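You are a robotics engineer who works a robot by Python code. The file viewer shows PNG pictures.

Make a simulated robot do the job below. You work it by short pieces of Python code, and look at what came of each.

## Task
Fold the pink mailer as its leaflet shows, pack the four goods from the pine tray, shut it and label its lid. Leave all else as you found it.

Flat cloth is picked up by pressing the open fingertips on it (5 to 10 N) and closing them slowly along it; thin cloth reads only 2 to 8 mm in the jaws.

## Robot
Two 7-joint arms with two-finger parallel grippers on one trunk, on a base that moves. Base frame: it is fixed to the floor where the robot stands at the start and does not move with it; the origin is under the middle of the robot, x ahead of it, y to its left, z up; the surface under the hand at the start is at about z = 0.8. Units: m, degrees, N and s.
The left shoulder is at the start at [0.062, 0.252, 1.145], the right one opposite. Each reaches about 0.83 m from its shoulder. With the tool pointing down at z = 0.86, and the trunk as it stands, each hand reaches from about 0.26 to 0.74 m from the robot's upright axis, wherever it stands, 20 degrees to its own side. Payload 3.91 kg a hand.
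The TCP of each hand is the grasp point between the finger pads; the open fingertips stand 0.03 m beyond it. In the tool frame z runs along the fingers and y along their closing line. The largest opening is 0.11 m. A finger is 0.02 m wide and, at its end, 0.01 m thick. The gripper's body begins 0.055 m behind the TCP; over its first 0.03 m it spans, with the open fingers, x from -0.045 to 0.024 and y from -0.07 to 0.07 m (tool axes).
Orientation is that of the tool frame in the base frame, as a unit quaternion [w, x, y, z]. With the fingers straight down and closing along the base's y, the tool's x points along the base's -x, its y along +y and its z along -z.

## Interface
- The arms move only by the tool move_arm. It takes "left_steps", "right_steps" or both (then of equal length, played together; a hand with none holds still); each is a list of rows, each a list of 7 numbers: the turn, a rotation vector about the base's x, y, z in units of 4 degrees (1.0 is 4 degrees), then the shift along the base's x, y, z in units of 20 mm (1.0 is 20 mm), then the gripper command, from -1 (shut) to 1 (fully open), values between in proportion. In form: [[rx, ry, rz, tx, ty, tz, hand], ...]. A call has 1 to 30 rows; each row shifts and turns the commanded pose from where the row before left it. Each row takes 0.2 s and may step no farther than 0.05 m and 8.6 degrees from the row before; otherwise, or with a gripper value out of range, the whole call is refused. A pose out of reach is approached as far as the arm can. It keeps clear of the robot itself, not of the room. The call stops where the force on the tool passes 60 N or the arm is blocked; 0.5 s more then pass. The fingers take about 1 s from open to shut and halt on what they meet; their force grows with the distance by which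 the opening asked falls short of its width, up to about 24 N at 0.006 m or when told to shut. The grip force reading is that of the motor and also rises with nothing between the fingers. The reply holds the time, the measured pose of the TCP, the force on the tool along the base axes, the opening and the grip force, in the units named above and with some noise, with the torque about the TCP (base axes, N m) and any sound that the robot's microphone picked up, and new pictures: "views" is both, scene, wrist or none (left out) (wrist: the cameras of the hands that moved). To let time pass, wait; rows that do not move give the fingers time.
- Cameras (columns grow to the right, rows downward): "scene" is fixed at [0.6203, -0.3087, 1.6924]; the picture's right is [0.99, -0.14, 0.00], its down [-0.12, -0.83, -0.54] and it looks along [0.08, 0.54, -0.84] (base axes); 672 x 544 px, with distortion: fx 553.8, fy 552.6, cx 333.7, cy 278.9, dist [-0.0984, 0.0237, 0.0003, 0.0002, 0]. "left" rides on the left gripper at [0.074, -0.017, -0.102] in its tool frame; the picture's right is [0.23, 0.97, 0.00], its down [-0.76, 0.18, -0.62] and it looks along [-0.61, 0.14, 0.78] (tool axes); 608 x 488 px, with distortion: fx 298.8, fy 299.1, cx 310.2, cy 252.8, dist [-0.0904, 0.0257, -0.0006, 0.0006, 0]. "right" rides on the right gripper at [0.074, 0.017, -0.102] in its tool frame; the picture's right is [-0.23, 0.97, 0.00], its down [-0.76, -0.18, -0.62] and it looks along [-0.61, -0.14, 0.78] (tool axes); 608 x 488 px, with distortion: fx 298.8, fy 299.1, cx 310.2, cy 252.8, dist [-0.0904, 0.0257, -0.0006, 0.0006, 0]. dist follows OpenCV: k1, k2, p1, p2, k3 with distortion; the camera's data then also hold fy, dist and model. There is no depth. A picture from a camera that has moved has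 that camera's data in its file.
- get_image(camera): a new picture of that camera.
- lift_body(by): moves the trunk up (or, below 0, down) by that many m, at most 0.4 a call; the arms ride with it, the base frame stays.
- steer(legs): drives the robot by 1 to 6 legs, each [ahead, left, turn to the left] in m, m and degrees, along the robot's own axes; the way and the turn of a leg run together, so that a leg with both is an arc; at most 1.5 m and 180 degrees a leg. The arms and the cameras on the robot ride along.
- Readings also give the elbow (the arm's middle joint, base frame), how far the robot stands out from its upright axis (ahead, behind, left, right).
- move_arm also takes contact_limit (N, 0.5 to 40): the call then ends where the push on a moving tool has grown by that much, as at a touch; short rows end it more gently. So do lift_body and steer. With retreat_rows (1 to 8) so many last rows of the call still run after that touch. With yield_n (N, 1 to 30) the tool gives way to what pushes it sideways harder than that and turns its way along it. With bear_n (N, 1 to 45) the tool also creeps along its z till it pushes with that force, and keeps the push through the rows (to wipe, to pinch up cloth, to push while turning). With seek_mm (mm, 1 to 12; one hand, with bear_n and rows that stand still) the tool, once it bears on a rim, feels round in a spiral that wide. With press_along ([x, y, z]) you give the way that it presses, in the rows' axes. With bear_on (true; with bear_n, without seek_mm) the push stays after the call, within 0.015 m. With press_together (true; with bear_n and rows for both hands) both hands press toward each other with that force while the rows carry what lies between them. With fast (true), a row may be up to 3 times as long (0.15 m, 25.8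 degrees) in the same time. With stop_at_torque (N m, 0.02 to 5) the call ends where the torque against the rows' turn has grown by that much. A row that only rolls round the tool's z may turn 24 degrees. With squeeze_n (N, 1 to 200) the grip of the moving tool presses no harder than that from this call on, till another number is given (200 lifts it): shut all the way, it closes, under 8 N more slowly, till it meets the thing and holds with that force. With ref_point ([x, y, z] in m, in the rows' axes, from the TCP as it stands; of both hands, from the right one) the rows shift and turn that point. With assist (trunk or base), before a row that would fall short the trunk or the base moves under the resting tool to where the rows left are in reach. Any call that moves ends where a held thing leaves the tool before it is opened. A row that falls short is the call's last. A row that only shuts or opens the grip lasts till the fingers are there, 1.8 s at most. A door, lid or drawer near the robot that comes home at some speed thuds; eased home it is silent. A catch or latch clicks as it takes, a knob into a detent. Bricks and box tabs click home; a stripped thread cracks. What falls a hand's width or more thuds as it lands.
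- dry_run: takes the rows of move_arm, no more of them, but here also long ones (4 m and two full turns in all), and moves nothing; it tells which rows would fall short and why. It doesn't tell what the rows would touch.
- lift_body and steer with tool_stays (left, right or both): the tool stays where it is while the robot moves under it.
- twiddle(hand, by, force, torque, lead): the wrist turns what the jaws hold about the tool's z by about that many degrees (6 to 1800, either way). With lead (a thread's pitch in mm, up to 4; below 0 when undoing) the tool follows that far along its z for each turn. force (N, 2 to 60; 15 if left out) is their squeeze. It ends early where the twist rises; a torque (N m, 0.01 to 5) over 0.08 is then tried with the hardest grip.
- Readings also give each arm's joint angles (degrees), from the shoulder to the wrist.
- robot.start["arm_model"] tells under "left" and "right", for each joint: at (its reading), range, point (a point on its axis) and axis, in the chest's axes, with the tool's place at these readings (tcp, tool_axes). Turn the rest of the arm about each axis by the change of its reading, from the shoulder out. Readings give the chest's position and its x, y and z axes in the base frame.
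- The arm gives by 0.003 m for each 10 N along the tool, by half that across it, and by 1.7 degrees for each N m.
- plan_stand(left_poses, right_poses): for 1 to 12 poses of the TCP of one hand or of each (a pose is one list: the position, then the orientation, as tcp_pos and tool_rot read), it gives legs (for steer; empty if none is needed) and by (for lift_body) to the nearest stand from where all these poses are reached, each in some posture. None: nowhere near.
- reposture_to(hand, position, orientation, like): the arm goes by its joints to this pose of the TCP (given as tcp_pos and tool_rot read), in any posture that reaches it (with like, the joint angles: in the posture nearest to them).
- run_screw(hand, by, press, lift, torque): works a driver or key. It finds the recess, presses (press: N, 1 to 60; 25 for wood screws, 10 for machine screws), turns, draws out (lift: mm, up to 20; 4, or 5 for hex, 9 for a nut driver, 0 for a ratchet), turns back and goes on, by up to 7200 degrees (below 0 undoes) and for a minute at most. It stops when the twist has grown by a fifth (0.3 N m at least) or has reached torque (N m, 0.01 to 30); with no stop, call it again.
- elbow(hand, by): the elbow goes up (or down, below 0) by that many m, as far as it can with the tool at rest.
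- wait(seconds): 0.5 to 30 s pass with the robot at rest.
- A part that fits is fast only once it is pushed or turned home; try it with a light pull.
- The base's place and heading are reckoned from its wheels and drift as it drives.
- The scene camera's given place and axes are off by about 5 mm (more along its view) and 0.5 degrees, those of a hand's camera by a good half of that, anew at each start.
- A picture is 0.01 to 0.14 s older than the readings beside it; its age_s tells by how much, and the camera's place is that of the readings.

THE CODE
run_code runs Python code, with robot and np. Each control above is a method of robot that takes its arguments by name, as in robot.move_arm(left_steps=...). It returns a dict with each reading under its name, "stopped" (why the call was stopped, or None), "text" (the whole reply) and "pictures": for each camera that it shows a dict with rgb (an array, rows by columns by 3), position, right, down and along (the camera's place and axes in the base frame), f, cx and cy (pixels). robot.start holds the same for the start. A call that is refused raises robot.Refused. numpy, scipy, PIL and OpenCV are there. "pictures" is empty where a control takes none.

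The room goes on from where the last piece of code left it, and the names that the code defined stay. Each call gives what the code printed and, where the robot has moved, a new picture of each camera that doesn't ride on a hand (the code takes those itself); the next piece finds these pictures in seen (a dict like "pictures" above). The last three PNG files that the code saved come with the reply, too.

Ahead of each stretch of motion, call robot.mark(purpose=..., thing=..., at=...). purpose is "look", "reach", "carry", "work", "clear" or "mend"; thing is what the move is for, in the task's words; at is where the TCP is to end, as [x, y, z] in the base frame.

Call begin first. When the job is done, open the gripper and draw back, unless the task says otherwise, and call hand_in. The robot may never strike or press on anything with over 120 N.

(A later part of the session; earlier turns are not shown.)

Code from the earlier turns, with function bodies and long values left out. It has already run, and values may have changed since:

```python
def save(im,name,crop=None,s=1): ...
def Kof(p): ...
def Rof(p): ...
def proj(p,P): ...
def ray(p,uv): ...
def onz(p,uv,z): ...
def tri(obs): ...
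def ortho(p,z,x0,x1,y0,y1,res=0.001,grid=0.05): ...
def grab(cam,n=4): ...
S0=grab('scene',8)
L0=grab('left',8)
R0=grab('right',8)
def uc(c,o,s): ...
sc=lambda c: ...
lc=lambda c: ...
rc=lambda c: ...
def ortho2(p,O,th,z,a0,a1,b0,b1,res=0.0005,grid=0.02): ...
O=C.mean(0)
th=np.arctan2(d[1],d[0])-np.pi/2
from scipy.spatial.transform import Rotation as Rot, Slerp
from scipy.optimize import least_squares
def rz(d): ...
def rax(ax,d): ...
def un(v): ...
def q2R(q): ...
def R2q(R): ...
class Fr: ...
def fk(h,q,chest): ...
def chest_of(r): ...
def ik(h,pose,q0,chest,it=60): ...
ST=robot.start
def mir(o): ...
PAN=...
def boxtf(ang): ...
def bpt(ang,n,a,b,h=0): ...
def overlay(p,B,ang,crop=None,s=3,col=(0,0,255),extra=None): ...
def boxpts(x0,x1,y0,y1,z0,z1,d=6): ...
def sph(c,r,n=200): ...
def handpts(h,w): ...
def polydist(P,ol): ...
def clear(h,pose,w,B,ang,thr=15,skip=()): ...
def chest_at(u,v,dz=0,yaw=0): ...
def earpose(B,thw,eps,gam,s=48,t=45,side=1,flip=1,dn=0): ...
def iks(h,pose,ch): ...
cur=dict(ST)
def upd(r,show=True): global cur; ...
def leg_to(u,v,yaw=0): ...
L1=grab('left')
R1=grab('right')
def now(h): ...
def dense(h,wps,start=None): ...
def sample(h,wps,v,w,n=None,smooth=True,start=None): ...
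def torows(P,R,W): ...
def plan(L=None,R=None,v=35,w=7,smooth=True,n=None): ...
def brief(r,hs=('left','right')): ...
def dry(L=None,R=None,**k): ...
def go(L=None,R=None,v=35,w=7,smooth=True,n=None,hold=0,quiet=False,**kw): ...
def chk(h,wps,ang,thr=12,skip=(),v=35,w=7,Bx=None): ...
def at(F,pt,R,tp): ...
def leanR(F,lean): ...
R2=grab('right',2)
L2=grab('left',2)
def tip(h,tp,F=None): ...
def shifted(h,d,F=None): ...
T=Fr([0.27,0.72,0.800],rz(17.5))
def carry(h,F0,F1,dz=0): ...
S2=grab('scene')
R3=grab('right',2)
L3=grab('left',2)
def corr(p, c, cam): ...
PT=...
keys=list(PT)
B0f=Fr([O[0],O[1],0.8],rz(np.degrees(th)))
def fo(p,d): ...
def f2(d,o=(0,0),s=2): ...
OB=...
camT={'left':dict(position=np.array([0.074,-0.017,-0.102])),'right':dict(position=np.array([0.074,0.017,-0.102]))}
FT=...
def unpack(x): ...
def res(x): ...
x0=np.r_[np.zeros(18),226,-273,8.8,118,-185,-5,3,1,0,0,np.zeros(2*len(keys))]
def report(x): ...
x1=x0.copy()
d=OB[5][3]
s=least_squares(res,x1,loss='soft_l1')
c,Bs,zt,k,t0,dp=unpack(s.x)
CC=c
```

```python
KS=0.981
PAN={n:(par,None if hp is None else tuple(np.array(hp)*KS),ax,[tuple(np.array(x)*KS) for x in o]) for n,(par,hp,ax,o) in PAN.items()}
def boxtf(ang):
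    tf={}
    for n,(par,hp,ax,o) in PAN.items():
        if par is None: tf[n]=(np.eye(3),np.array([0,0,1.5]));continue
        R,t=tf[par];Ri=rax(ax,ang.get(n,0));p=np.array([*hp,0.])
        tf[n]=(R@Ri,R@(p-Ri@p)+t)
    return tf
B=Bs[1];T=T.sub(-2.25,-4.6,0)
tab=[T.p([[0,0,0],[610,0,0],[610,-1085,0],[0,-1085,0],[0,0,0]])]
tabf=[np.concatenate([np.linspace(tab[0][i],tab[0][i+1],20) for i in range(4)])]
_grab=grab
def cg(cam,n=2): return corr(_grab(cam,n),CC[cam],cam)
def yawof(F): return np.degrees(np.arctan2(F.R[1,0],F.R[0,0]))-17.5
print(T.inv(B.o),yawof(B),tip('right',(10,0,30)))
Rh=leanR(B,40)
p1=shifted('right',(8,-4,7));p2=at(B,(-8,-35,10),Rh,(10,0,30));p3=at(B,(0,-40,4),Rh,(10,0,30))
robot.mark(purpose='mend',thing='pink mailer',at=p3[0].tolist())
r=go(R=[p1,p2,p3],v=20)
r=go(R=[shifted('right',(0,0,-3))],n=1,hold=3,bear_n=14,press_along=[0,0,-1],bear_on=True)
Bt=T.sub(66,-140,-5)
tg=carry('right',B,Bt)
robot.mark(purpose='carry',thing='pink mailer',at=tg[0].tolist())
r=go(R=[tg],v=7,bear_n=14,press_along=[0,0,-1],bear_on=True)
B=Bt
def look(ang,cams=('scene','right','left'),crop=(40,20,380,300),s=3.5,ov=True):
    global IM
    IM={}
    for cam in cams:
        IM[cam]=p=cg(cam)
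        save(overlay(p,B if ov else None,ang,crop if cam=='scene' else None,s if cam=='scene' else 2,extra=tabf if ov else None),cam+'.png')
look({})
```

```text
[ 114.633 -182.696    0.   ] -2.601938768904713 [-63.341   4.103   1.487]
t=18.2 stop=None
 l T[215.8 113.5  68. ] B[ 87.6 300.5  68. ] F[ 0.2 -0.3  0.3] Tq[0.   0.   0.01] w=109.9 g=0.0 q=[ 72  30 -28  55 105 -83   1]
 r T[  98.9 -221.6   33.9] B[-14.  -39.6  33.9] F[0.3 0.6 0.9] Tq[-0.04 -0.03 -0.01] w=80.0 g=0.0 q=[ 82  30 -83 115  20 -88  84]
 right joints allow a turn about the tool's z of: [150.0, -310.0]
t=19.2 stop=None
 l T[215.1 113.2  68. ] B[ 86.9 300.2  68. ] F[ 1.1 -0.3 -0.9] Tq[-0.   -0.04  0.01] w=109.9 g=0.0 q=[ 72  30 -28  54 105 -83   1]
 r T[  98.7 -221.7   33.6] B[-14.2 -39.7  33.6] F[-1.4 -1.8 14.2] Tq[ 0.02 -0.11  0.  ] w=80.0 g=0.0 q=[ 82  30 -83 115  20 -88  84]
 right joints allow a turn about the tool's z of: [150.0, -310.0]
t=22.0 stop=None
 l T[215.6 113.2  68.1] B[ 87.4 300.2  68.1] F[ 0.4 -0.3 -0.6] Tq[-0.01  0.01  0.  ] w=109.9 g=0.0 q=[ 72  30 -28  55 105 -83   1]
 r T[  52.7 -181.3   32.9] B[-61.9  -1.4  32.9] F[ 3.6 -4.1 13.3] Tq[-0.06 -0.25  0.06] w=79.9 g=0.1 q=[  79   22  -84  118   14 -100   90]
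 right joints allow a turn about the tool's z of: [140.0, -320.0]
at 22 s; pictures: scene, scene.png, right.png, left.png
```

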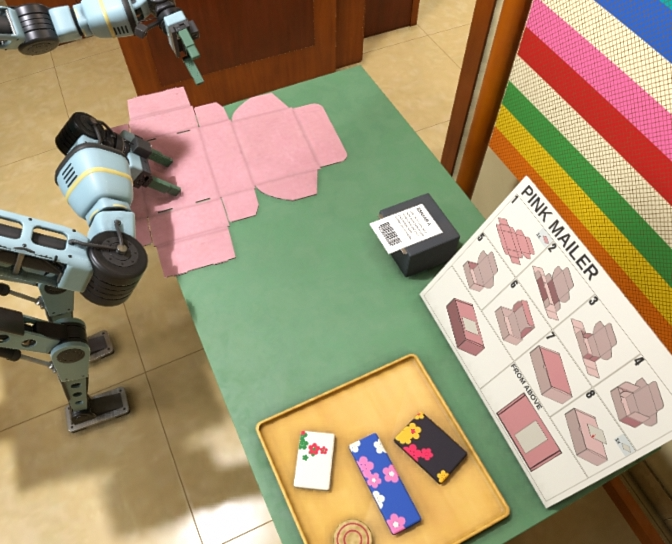

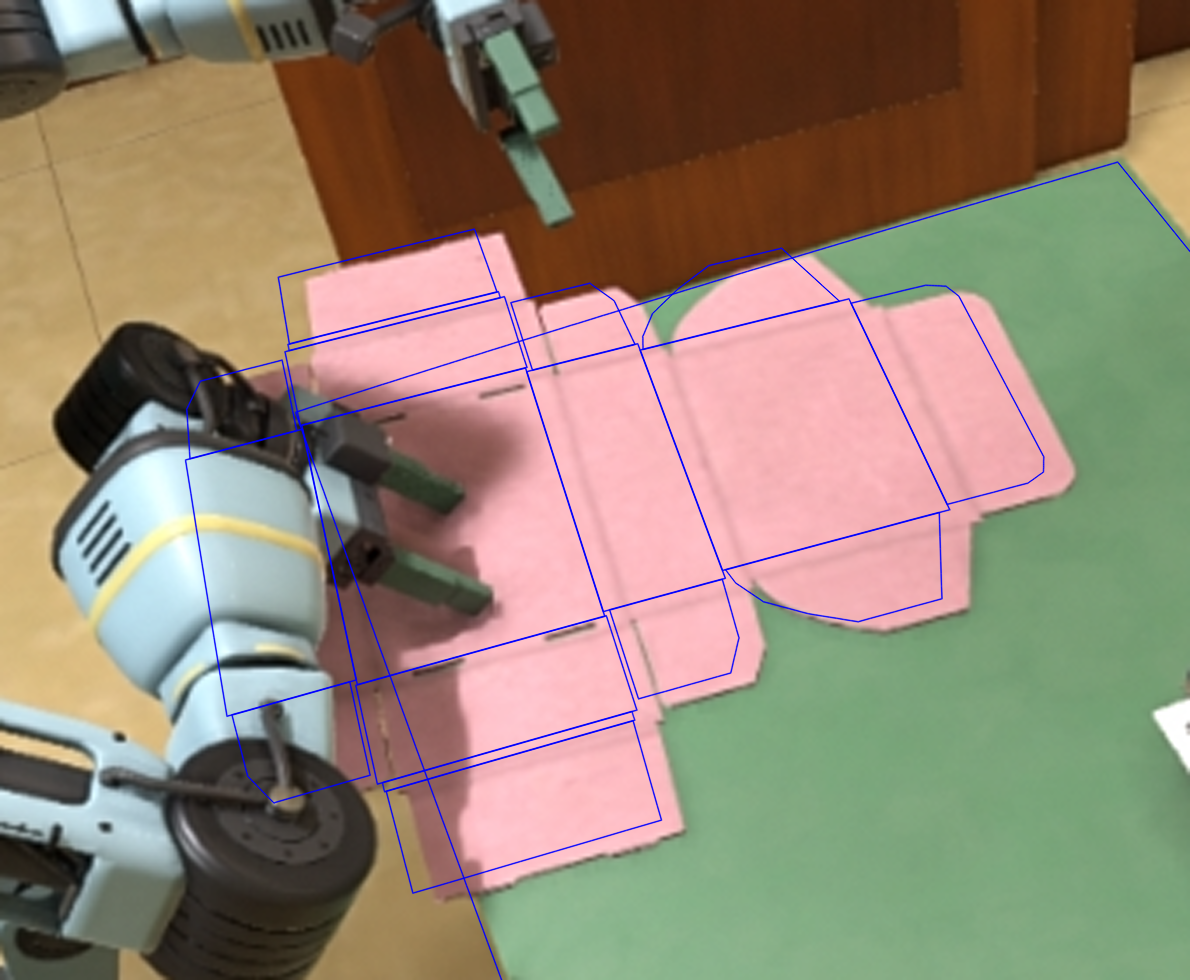

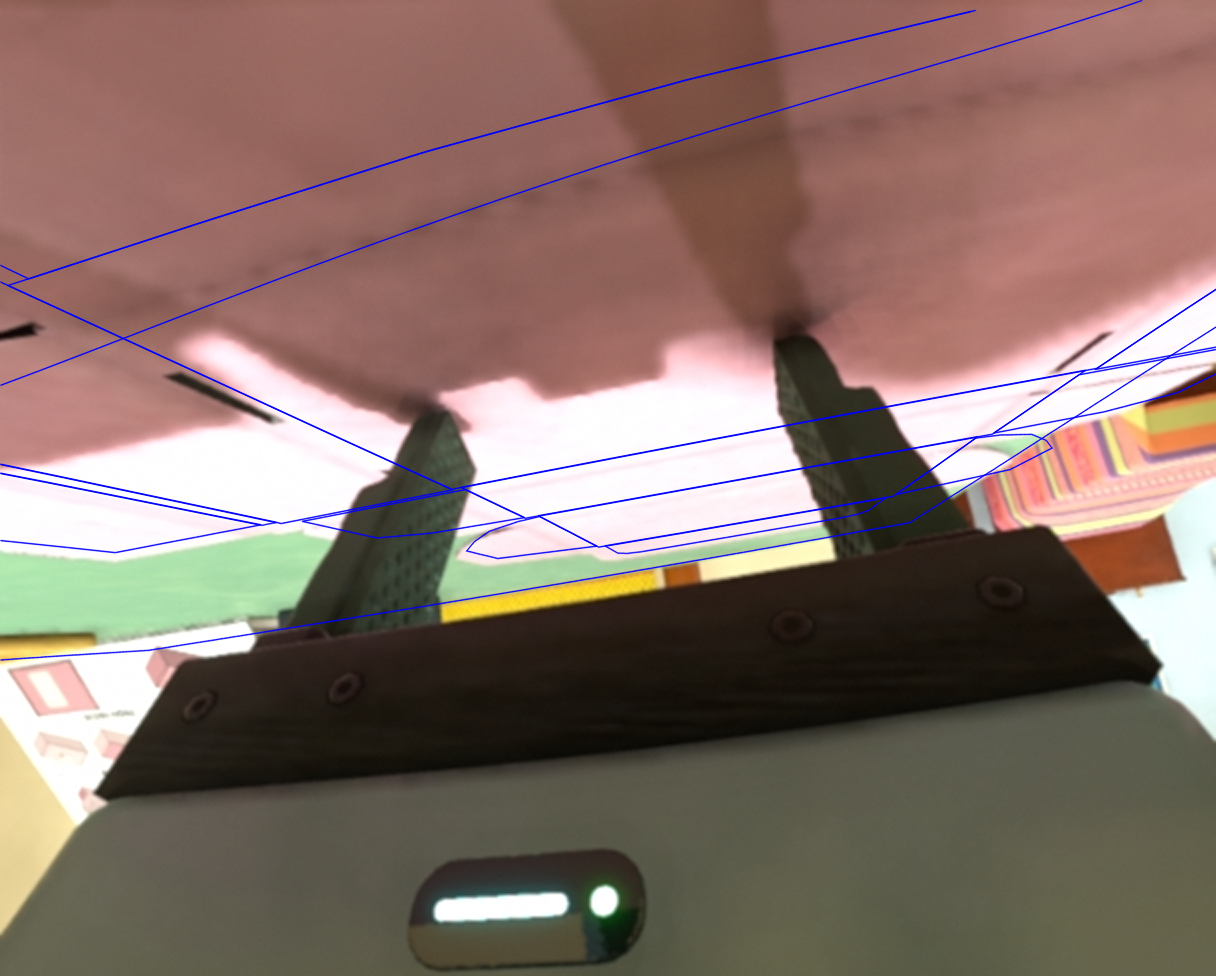

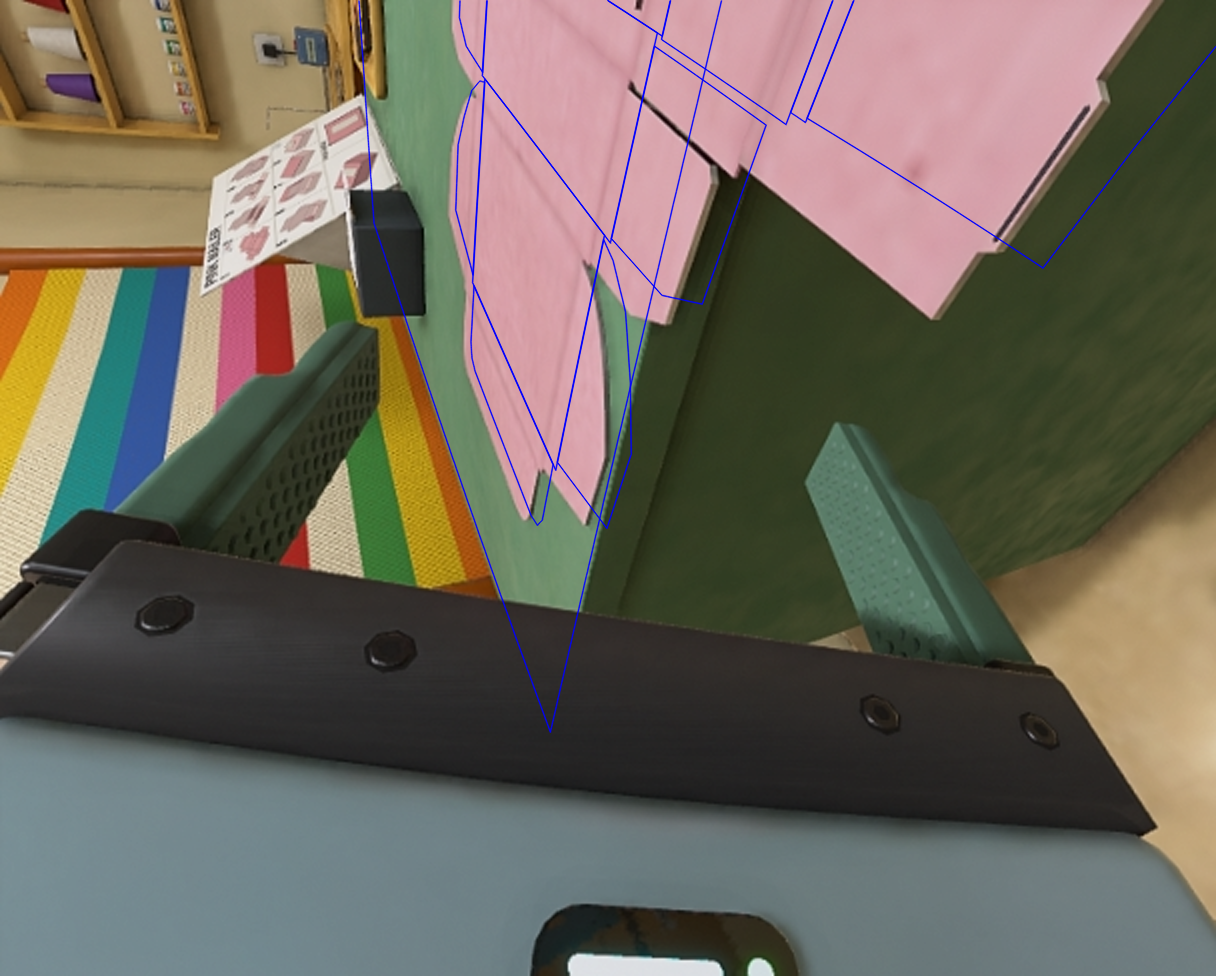

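```python
CROP={'scene':((40,20),3.5),'left':((0,0),2),'right':((0,0),2)}
def fit(obs,ang,free=(),pose=True,prior=None):
    # obs: (cam,panel,(a,b[,h]),(col,row)) in the shown picture's pixels
    u,v,_=T.inv(B.o);y=yawof(B);x0=np.r_[u,v,y,[ang.get(n,0) for n in free]]
    def st(x): return (T.sub(*x[:3]) if pose else B),{**ang,**dict(zip(free,x[3:]))}
    def rs(x):
        F,a=st(x);tf=boxtf(a);o=[]
        for cam,n,ab,uv in obs:
            R,t=tf[n];p=IM[cam];P=F.p(R@np.array([ab[0],ab[1],ab[2] if len(ab)>2 else 1.3])+t)
            sg=np.hypot(0.6,0.0007*p['f']/np.linalg.norm(P-p['position']))
            o+=list((proj(p,P)[0]-uc(uv,*CROP[cam]))/sg)
        return np.r_[o,(x-x0)/np.r_[20,20,10,[60]*len(free)]]
    s=least_squares(rs,x0,loss='soft_l1');F,a=st(s.x)
    print('pose',s.x[:3].round(1),{n:round(a[n],1) for n in free},'res',rs(s.x)[:2*len(obs)].round(1))
    return F,a
B,A=fit([('scene','iL',(-70.7,276.5),(305,281)),('scene','iL',(70.7,276.5),(501,233)),('scene','iR',(70.7,-276.5),(684,829)),('scene','iR',(-70.7,-276.5),(440,899)),
('scene','base',(25,111.3),(481,397)),('scene','base',(55.5,111.3),(524,386)),('scene','base',(25,-111.3),(546,638)),('scene','base',(55.5,-111.3),(594,625)),('scene','dR',(270.6,-175),(968,607)),('scene','eBR',(135,-187),(754,682)),
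('left','iL',(70.7,276.5),(930,317)),('left','eBL',(135,187),(665,322)),('left','eBL',(80,187),(711,167)),('left','base',(78,116),(630,86)),('left','dL',(270.6,175),(587,521)),
('right','base',(-55.3,-111.3),(172,376)),('right','base',(-25,-111.3),(277,421)),('right','base',(25,111.3),(1108,333))],{},('oL',))
print(T.inv(B.p([[135,187,0],[80,187,0],[-70,-276,0],[-75,0,0]])),tip('right',(10,0,30)))
```

```text
pose [  79.  -152.9   -5.9] {'oL': np.float64(-0.0)} res [-0.  -1.2  0.6 -0.5 -0.2  0.7 -2.9  0.9 -0.9 -0.1  0.1 -0.2 -0.8  0.  -0.  -0.  -0.3  1.2 -0.   0.3  0.6 -0.9  0.9  0.1  2.8  0.8 -0.5 -2.4 -0.   1.7  0.7
  1.6  0.3  1.9 -1.7  1.7]
[[ 232.464   19.344    0.   ]
 [ 177.753   24.972    0.   ]
 [ -18.832 -420.251    0.   ]
 [   4.433 -145.188    0.   ]] [-11.546 -30.741   3.545]
at 22 s; pictures: none, as the robot has not moved
```

```python
HA=77*KS;HE=116*KS
def earpose(B,thw,eps,gam,s=48,t=45,flip=-1,dn=0):
    R,tt=boxtf({'B':thw,'eBL':eps})['eBL']
    e1=R[:,1];e2=R[:,0];n=R[:,2];G=R@np.array([HA+s,HE+t,dn])+tt
    g=np.radians(gam);z=-(np.cos(g)*e1+np.sin(g)*e2)
    return B.pose(G,z,n*flip)
P0,Re=earpose(B,0,25,-8,46,68)
def Qp(b,z,w,a=122): return (*at(B,(a,b,z),Re,(0,w/2,30)),w)
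appr=[Qp(215,-6,60,118),Qp(185,-15,44),Qp(173,-15,36)]
lift=[Qp(172.5,-4,30),Qp(171,12,20),Qp(160,17,12,124),(P0,Re,8)]
print(B.inv(P0+Re@np.array([0,.004,.03])))
chk('left',appr,{},thr=12)
KP=[(12,25,-4,49,57),(30,24,4,52,48),(50,21,14,53,45),(70,15,25,54,45),(90,8,33,55,45),(102,3,36,55,45),(114,0,38,55,45)]
q=cur['left_joint angles']
for kp in [(0,25,-8,46,68)]+KP:
    po=earpose(B,*kp);q,e=ik('left',po,q,chest_of(cur),60);an={'B':kp[0],'eBL':kp[1]}
    print(kp,q.round(),round(e),clear('left',po,7,B,an,14,skip=('eBL',)),clear('right',now('right'),80,B,an,50,skip=('base','F','eFR','eFL','oL','oR')))
roll=[(*earpose(B,*kp),7) for kp in KP]
dry(appr+lift+roll)
```

```text
[125.712 150.191  14.058]
left 4 {'f+:table': (7, 3), 'f+:eBL': (9, 3)}
(0, 25, -8, 46, 68) [ 72.  20. -32.  52. 101. -77.   1.] 0 {'f+:table': 5} {'f+:table': 4, 'f-:table': 4}
(12, 25, -4, 49, 57) [ 70.  20. -31.  56. 100. -75.  -8.] 0 {'f+:table': 9} {'f+:table': 4, 'f-:table': 4}
(30, 24, 4, 52, 48) [ 69.  20. -31.  60. 100. -75. -22.] 0 {} {'f+:table': 4, 'f-:table': 4}
(50, 21, 14, 53, 45) [ 68.  22. -31.  65. 100. -76. -37.] 0 {'f+:B': 14, 'f-:B': 14} {'f+:table': 4, 'f-:table': 4}
(70, 15, 25, 54, 45) [ 68.  24. -34.  70.  98. -77. -52.] 0 {} {'f+:table': 4, 'f-:table': 4}
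(90, 8, 33, 55, 45) [ 66.  28. -35.  79.  94. -74. -66.] 0 {} {'f+:table': 4, 'f-:table': 4}
(102, 3, 36, 55, 45) [ 64.  30. -36.  84.  91. -70. -75.] 0 {'body:dL': 12} {'f+:table': 4, 'f-:table': 4}
(114, 0, 38, 55, 45) [ 60.  32. -36.  90.  87. -64. -83.] 0 {'body:dL': 10} {'f+:table': 4, 'f-:table': 4}
26 rows: every row is in reach
at 22 s; pictures: scene
```

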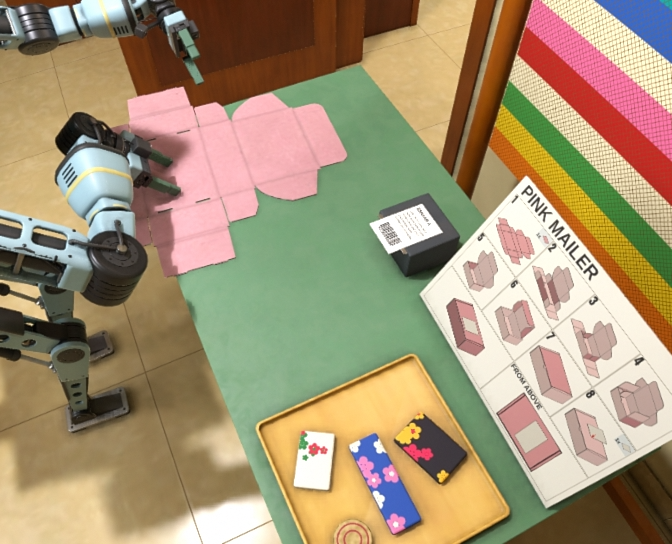

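```python
robot.mark(purpose='reach',thing='pink mailer, left back ear',at=P0.tolist())
r=go(L=appr+lift,v=14)
look({'eBL':25},('left',));IMa=IM
robot.mark(purpose='work',thing='pink mailer, back wall',at=roll[2][0].tolist())
r=go(L=roll[:3],v=14,w=5)
look({'B':50,'eBL':21},('scene','right'),ov=True)
```

```text
t=25.2 stop=None
 l T[218.3   8.7  28.6] B[122.  175.   28.6] F[ 0.5  0.8 -0.2] Tq[-0.04 -0.02 -0.01] w=7.4 g=0.8 q=[ 71  20 -31  52  99 -77   1]
 r T[  52.5 -180.9   32.8] B[-23.5 -30.6  32.8] F[ 4.5 -4.1 15. ] Tq[-0.07 -0.3  -0.08] w=79.9 g=0.0 q=[  79   22  -84  118   15 -100   90]
 left joints allow a turn about the tool's z of: [170.0, -170.0]
t=27.9 stop=None
 l T[195.4  -2.8  54.2] B[100.4 161.2  54.2] F[ 6.3  7.9 -3.4] Tq[ 0.21 -0.03  0.57] w=8.8 g=10.0 q=[ 67  22 -30  66  98 -76 -35]
 r T[  48.7 -180.6   31.6] B[-27.3 -30.7  31.6] F[-2.7 -5.2 14.8] Tq[-0.02 -0.07 -0.22] w=79.2 g=0.0 q=[  79   22  -84  119   15 -101   90]
 left joints allow a turn about the tool's z of: [130.0, -210.0]
at 28 s; pictures: scene, left.png, scene.png, right.png
```

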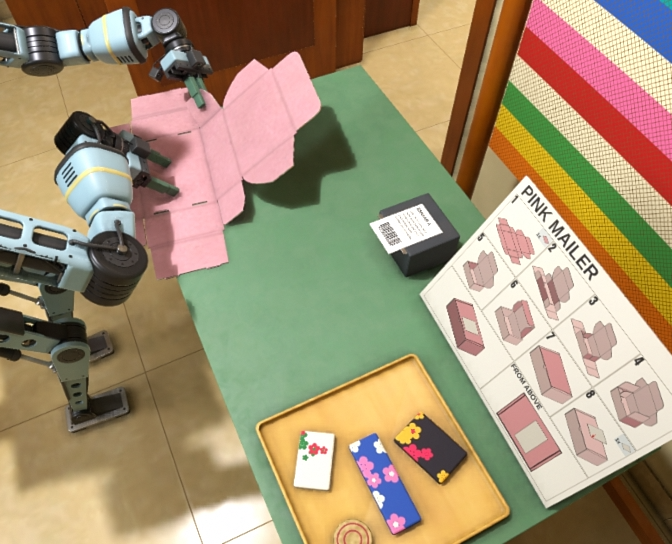

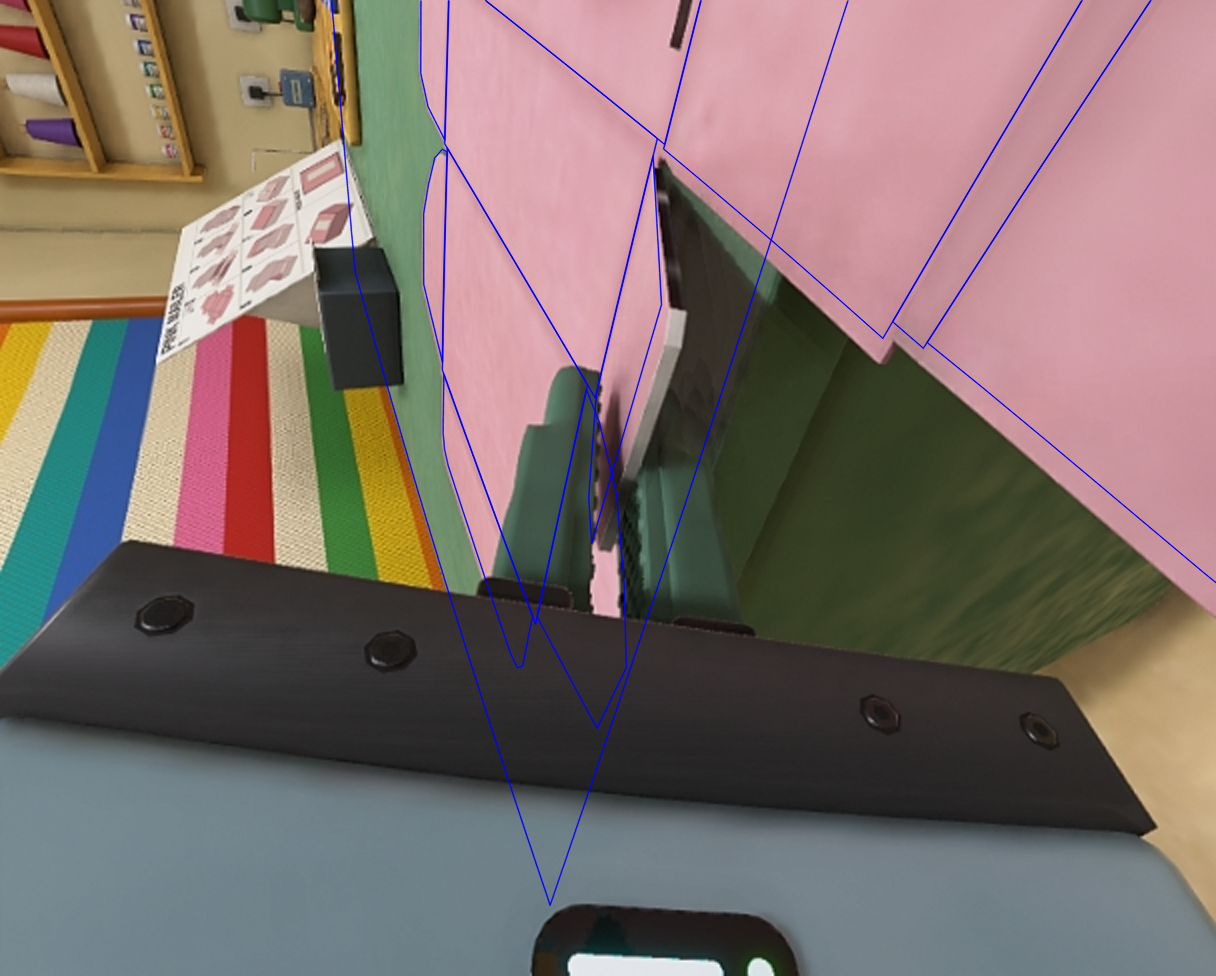

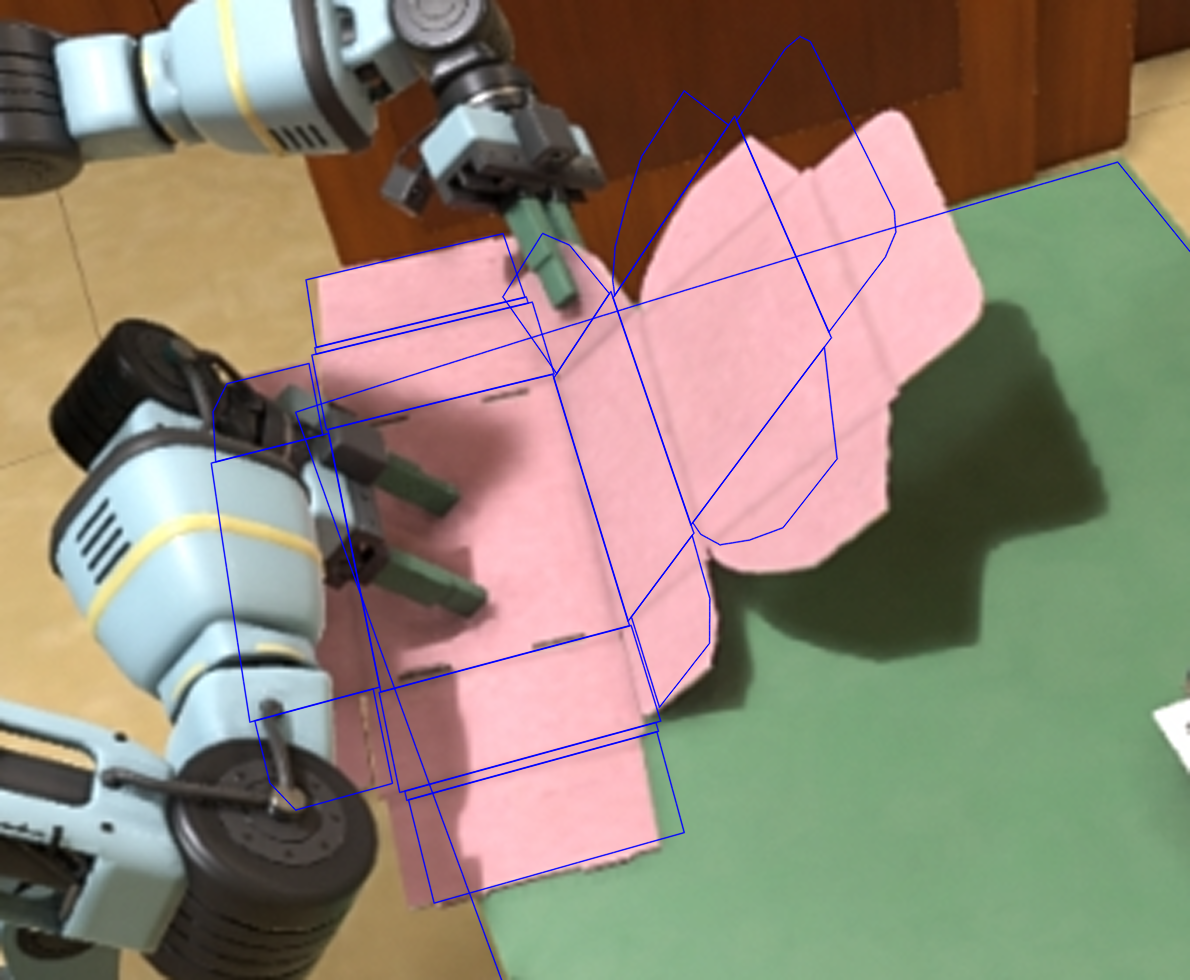

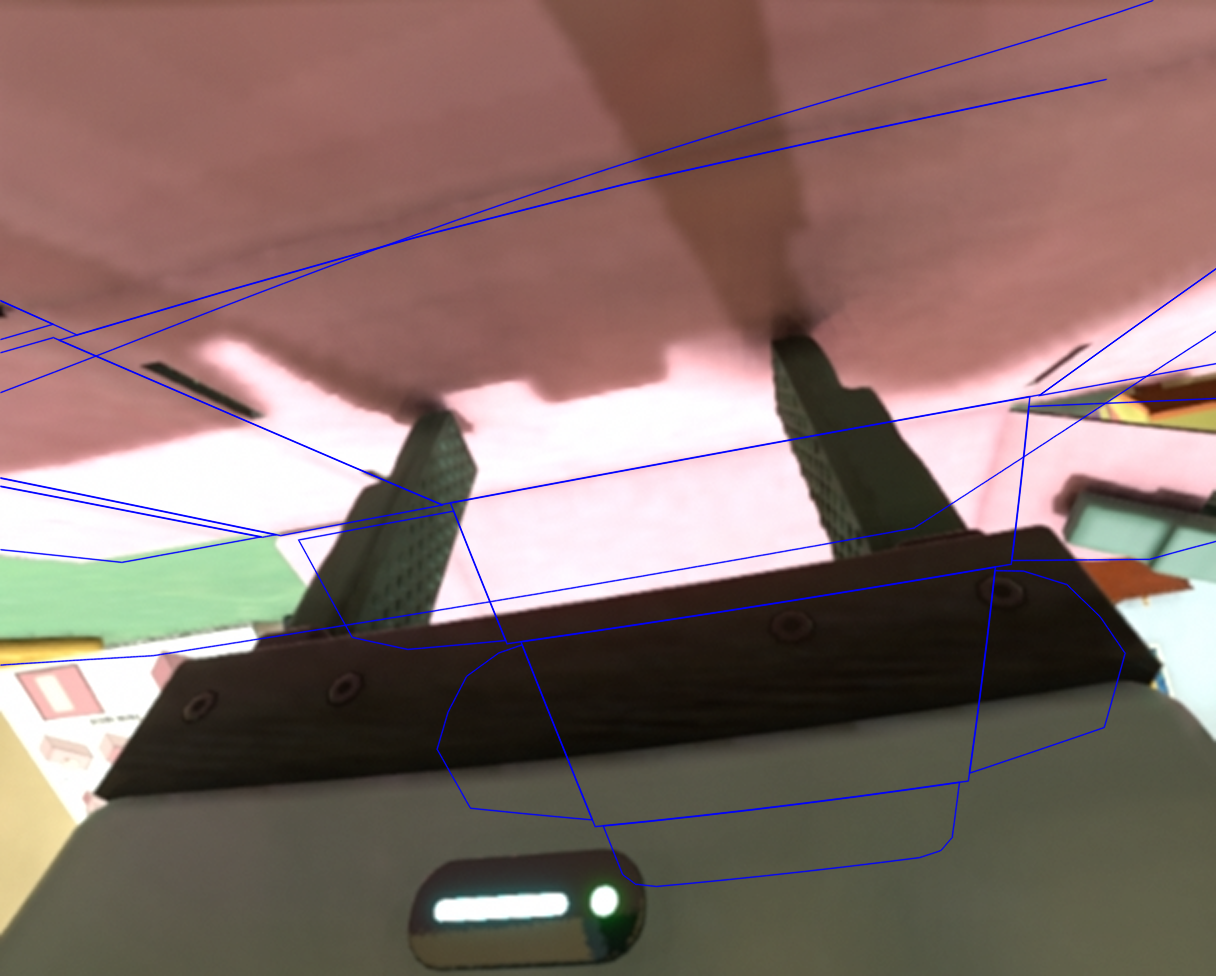

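```python
IM['left']=cg('left')
B,A=fit([('scene','iL',(-70.7,276.5),(318,279)),('scene','iR',(70.7,-276.5),(660,845)),('scene','iR',(-70.7,-276.5),(410,909)),
('scene','base',(25,111.3),(484,401)),('scene','base',(55.5,111.3),(528,392)),('scene','base',(25,-111.3),(534,647)),('scene','base',(55.5,-111.3),(584,636)),('scene','base',(-25,-111.3),(451,667)),('scene','dR',(270.6,-175),(887,509)),('scene','dL',(270.6,175),(751,135)),('scene','eBR',(135,-187),(711,665)),('scene','eBR',(80,-187),(648,712)),
('scene','B',(152,107),(639,304)),('scene','B',(152,-107),(708,548)),('scene','lid',(299,107),(809,169)),('scene','lid',(299,-107),(897,393)),('scene','tuck',(366,-96),(982,309)),('scene','tuck',(366,96),(898,112)),
('right','base',(-55.3,-111.3),(150,366)),('right','base',(-25,-111.3),(259,415)),('right','base',(25,111.3),(1084,346)),('right','base',(55.5,111.3),(1034,383)),('right','base',(78,116),(1012,408))],{'B':35,'eBL':25},('B','lid','tuck'))
save(overlay(IM['left'],B,A,None,2),'left.png');save(overlay(IM['scene'],B,A,(40,20,380,300),3.5),'scene.png')
def inear(A):
    R,t=boxtf(A)['eBL'];P,Rt=now('left');return (B.inv(P)-t)@R-[HA,HE,0],(R.T@B.R.T@Rt).T
print(inear(A))
```

```text
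pose [  76.4 -156.1   -8.2] {'B': np.float64(36.6), 'lid': np.float64(-1.1), 'tuck': np.float64(-1.2)} res [-0.1 -1.4  1.   0.4 -0.4 -0.1 -0.2 -0.3  0.5 -0.6  0.2 -0.3  0.3 -0.6  0.2 -0.5  0.   0.1 -0.1  0.6  0.5 -0.3 -1.2  2.6  0.   5.1 -1.3 -0.2 -0.7  0.4 -0.9
  1.1  0.5  0.7 -1.4 -0.2  0.5  1.5 -0.1  2.4  1.1 -0.2 -1.1  1.1  0.1 -1. ]
(array([47.719, 62.533,  4.18 ]), array([[-0.974,  0.115, -0.195],
       [ 0.197, -0.002, -0.98 ],
       [-0.113, -0.993, -0.021]]))
at 28 s; pictures: left.png, scene.png
```

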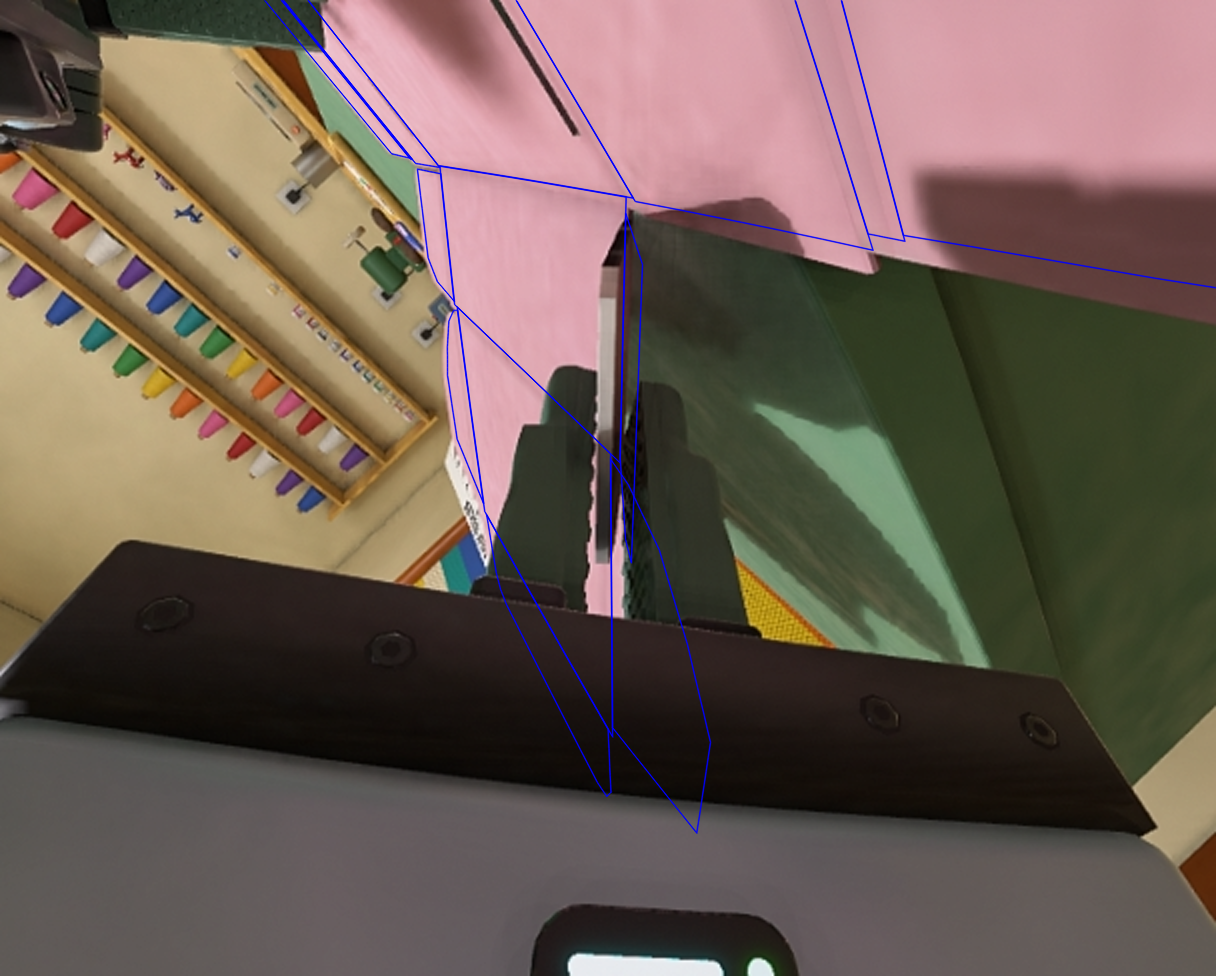

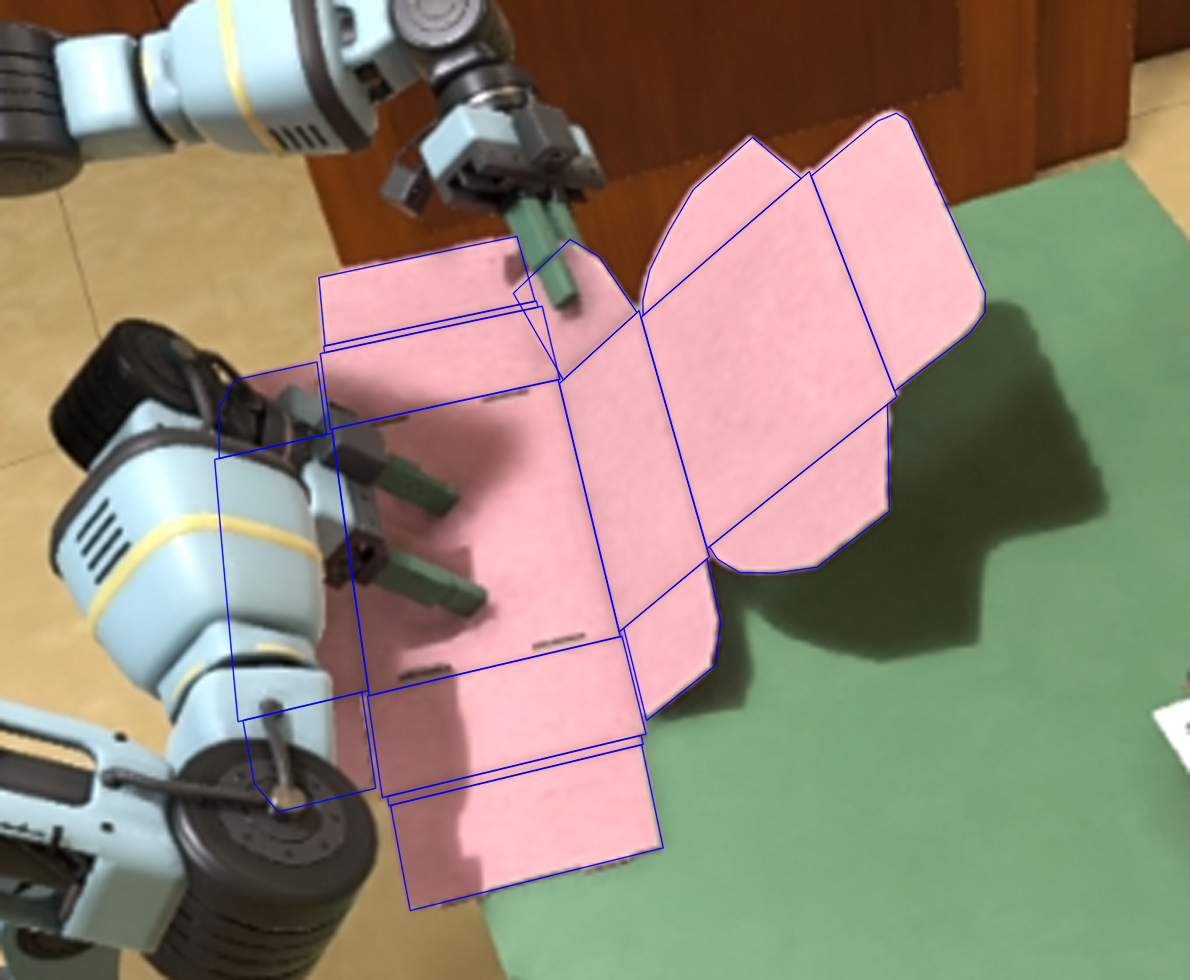

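```python
def tool(h,d,R=None): P,Rt=now(h);return (P+Rt@np.array(d)/1000,Rt if R is None else R)
w1=(*tool('left',(0,3,-3)),34);w2=(*tool('left',(-4,6,-25)),48);w3=(*tool('left',(-25,8,-52)),60)
chk('left',[w1,w2,w3],{'B':22,'eBL':12},thr=12)
robot.mark(purpose='clear',thing='pink mailer, left back ear',at=w3[0].tolist())
r=go(L=[w1,w2,w3],v=20)
look({'B':22,'eBL':12})
```

```text
left 3 {'f+:eBL': (0, 0)}
t=30.0 stop=None
 l T[211.3  34.1  88.7] B[106.4 207.5  88.7] F[-0.3  0.1 -0.3] Tq[0.01 0.01 0.01] w=60.5 g=0.0 q=[ 73  24 -28  60 101 -82 -37]
 r T[  48.4 -180.1   31.6] B[-24.3 -27.8  31.6] F[-1.1 -3.4 13.5] Tq[-0.05 -0.09 -0.13] w=79.4 g=0.0 q=[  79   22  -84  118   15 -100   90]
 left joints allow a turn about the tool's z of: [130.0, -210.0]
at 30 s; pictures: scene, scene.png, right.png, left.png
```

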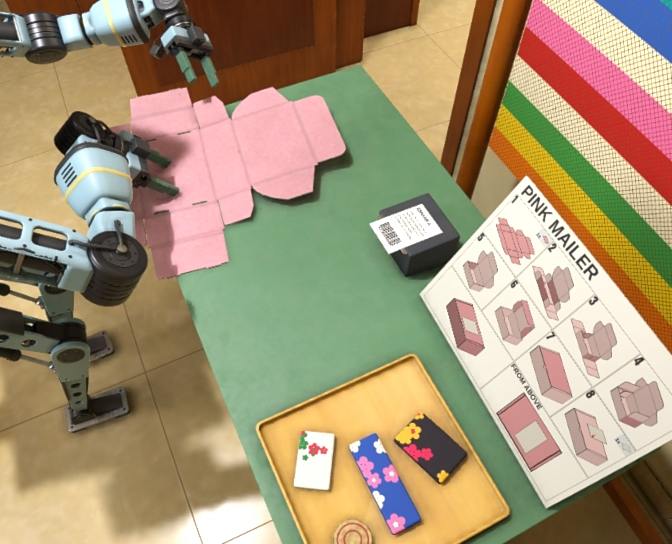

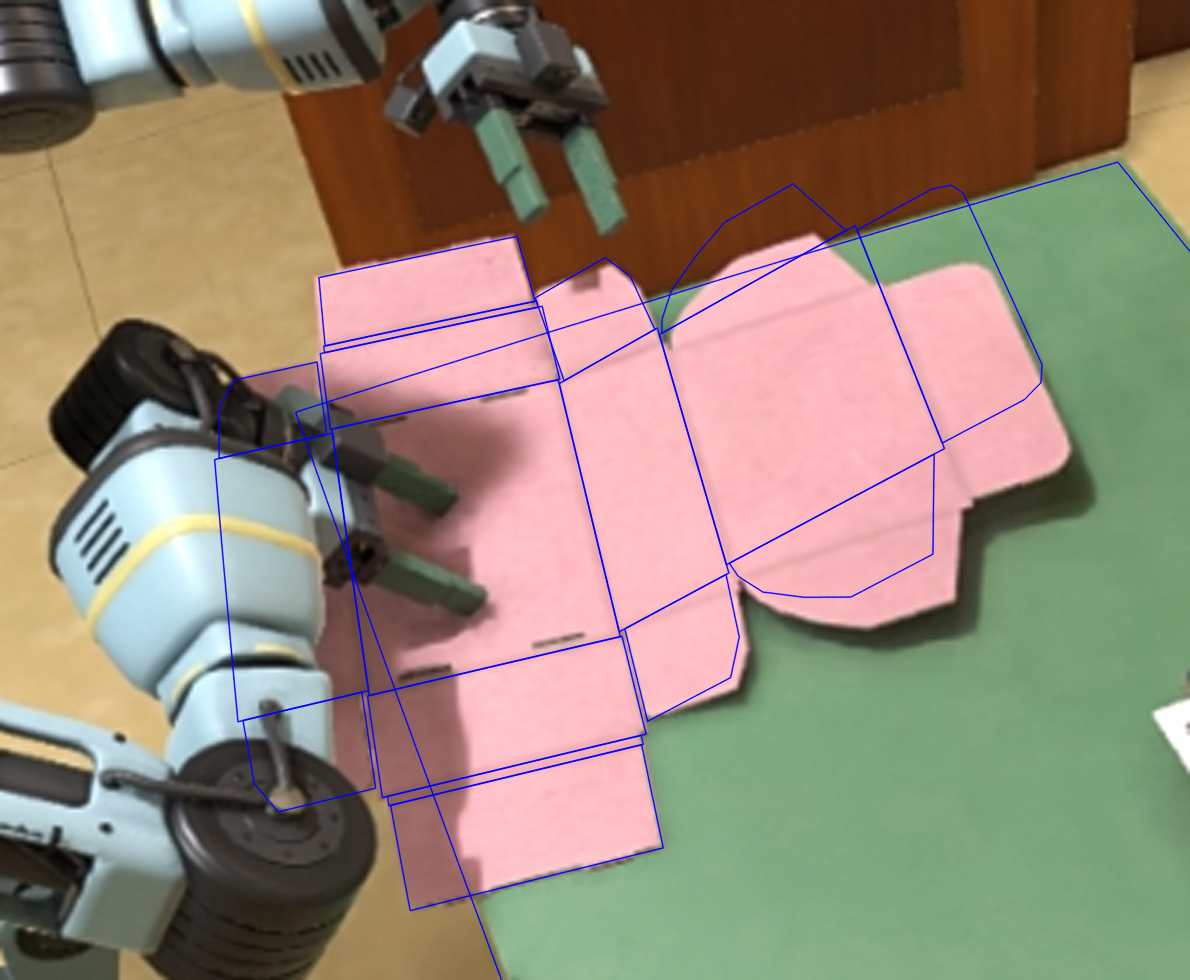

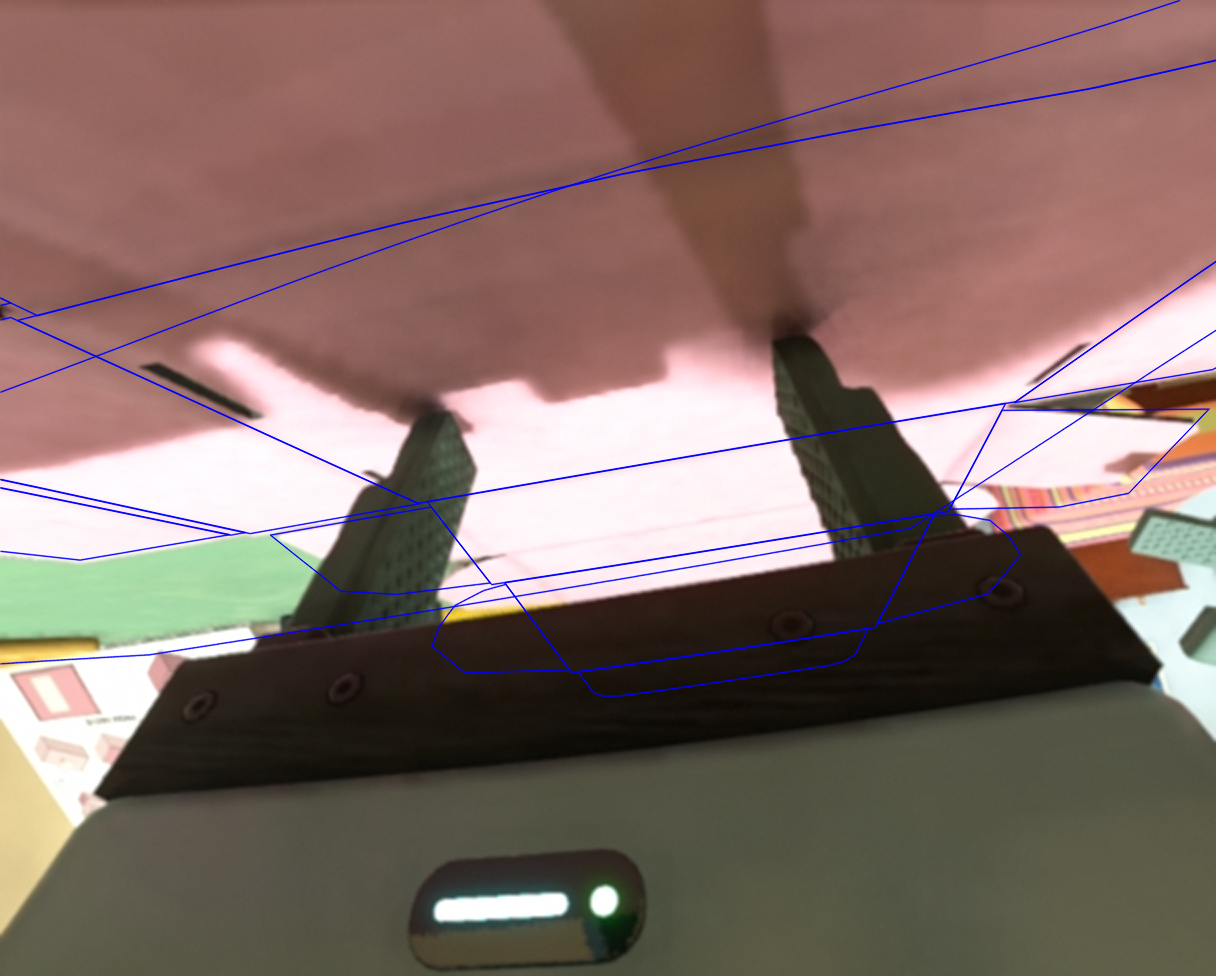

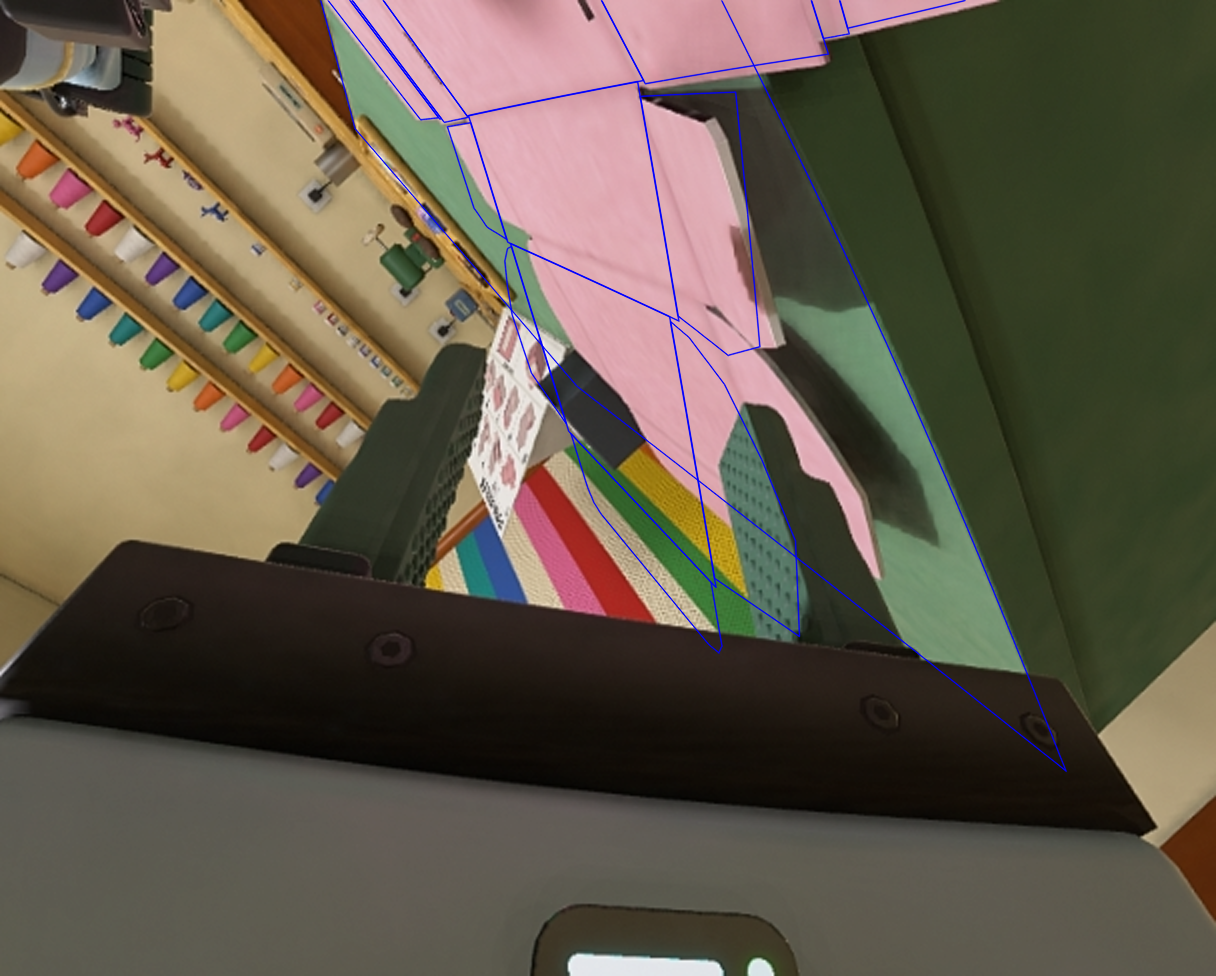

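```python
B,A=fit([('scene','iL',(-70.7,276.5),(318,279)),('scene','iR',(70.7,-276.5),(660,845)),('scene','iR',(-70.7,-276.5),(410,909)),
('scene','base',(25,111.3),(484,401)),('scene','base',(55.5,111.3),(528,392)),('scene','base',(25,-111.3),(534,647)),('scene','base',(55.5,-111.3),(584,636)),('scene','base',(-25,-111.3),(451,667)),('scene','dR',(270.6,-175),(955,599)),('scene','dL',(270.6,175),(816,235)),('scene','eBR',(135,-187),(738,688)),('scene','eBL',(135,187),(604,264)),
('scene','lid',(299,107),(877,286)),('scene','lid',(299,-107),(972,502)),('scene','B',(152,-107),(738,578)),
('left','eBL',(80,187),(708,122)),('left','eBL',(135,187),(777,347)),('left','dL',(270.6,175),(877,577)),('left','base',(55.5,111.3),(589,18)),('left','B',(152,107),(708,308)),('left','oL',(76.5,195.2),(826,60)),
('right','base',(-55.3,-111.3),(150,366)),('right','base',(-25,-111.3),(259,415)),('right','base',(25,111.3),(1084,346)),('right','base',(55.5,111.3),(1034,383)),('right','eBL',(80,187),(1191,421))],{'B':10,'eBL':25},('B','lid','eBL','dL'))
save(overlay(IM['left'],B,A,None,2),'left.png')
print(bpt(A,'dL',245,175),bpt(A,'dL',245,107))
```

```text
pose [  76.1 -156.2   -8.3] {'B': np.float64(10.2), 'lid': np.float64(-2.7), 'eBL': np.float64(15.7), 'dL': np.float64(0.5)} res [-0.1 -1.3  0.6  0.6 -0.8  0.  -0.3 -0.2  0.4 -0.5 -0.1 -0.1  0.1 -0.4 -0.1 -0.4 -0.5  0.4 -0.4 -1.  -0.6 -0.1  4.2 -0.   1.1 -1.4 -1.7  1.1 -1.2  0.5  1.9
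  0.3 -0.1 -1.   1.1  0.4  1.9 -0.6 -3.6 -4.  -1.3 -0.8  0.8  1.  -0.1  2.  -0.9  0.7 -3.1  1.9  6.3  3.2]
[242.912 174.997  27.823] [242.993 107.     27.207]
at 30 s; pictures: left.png
```

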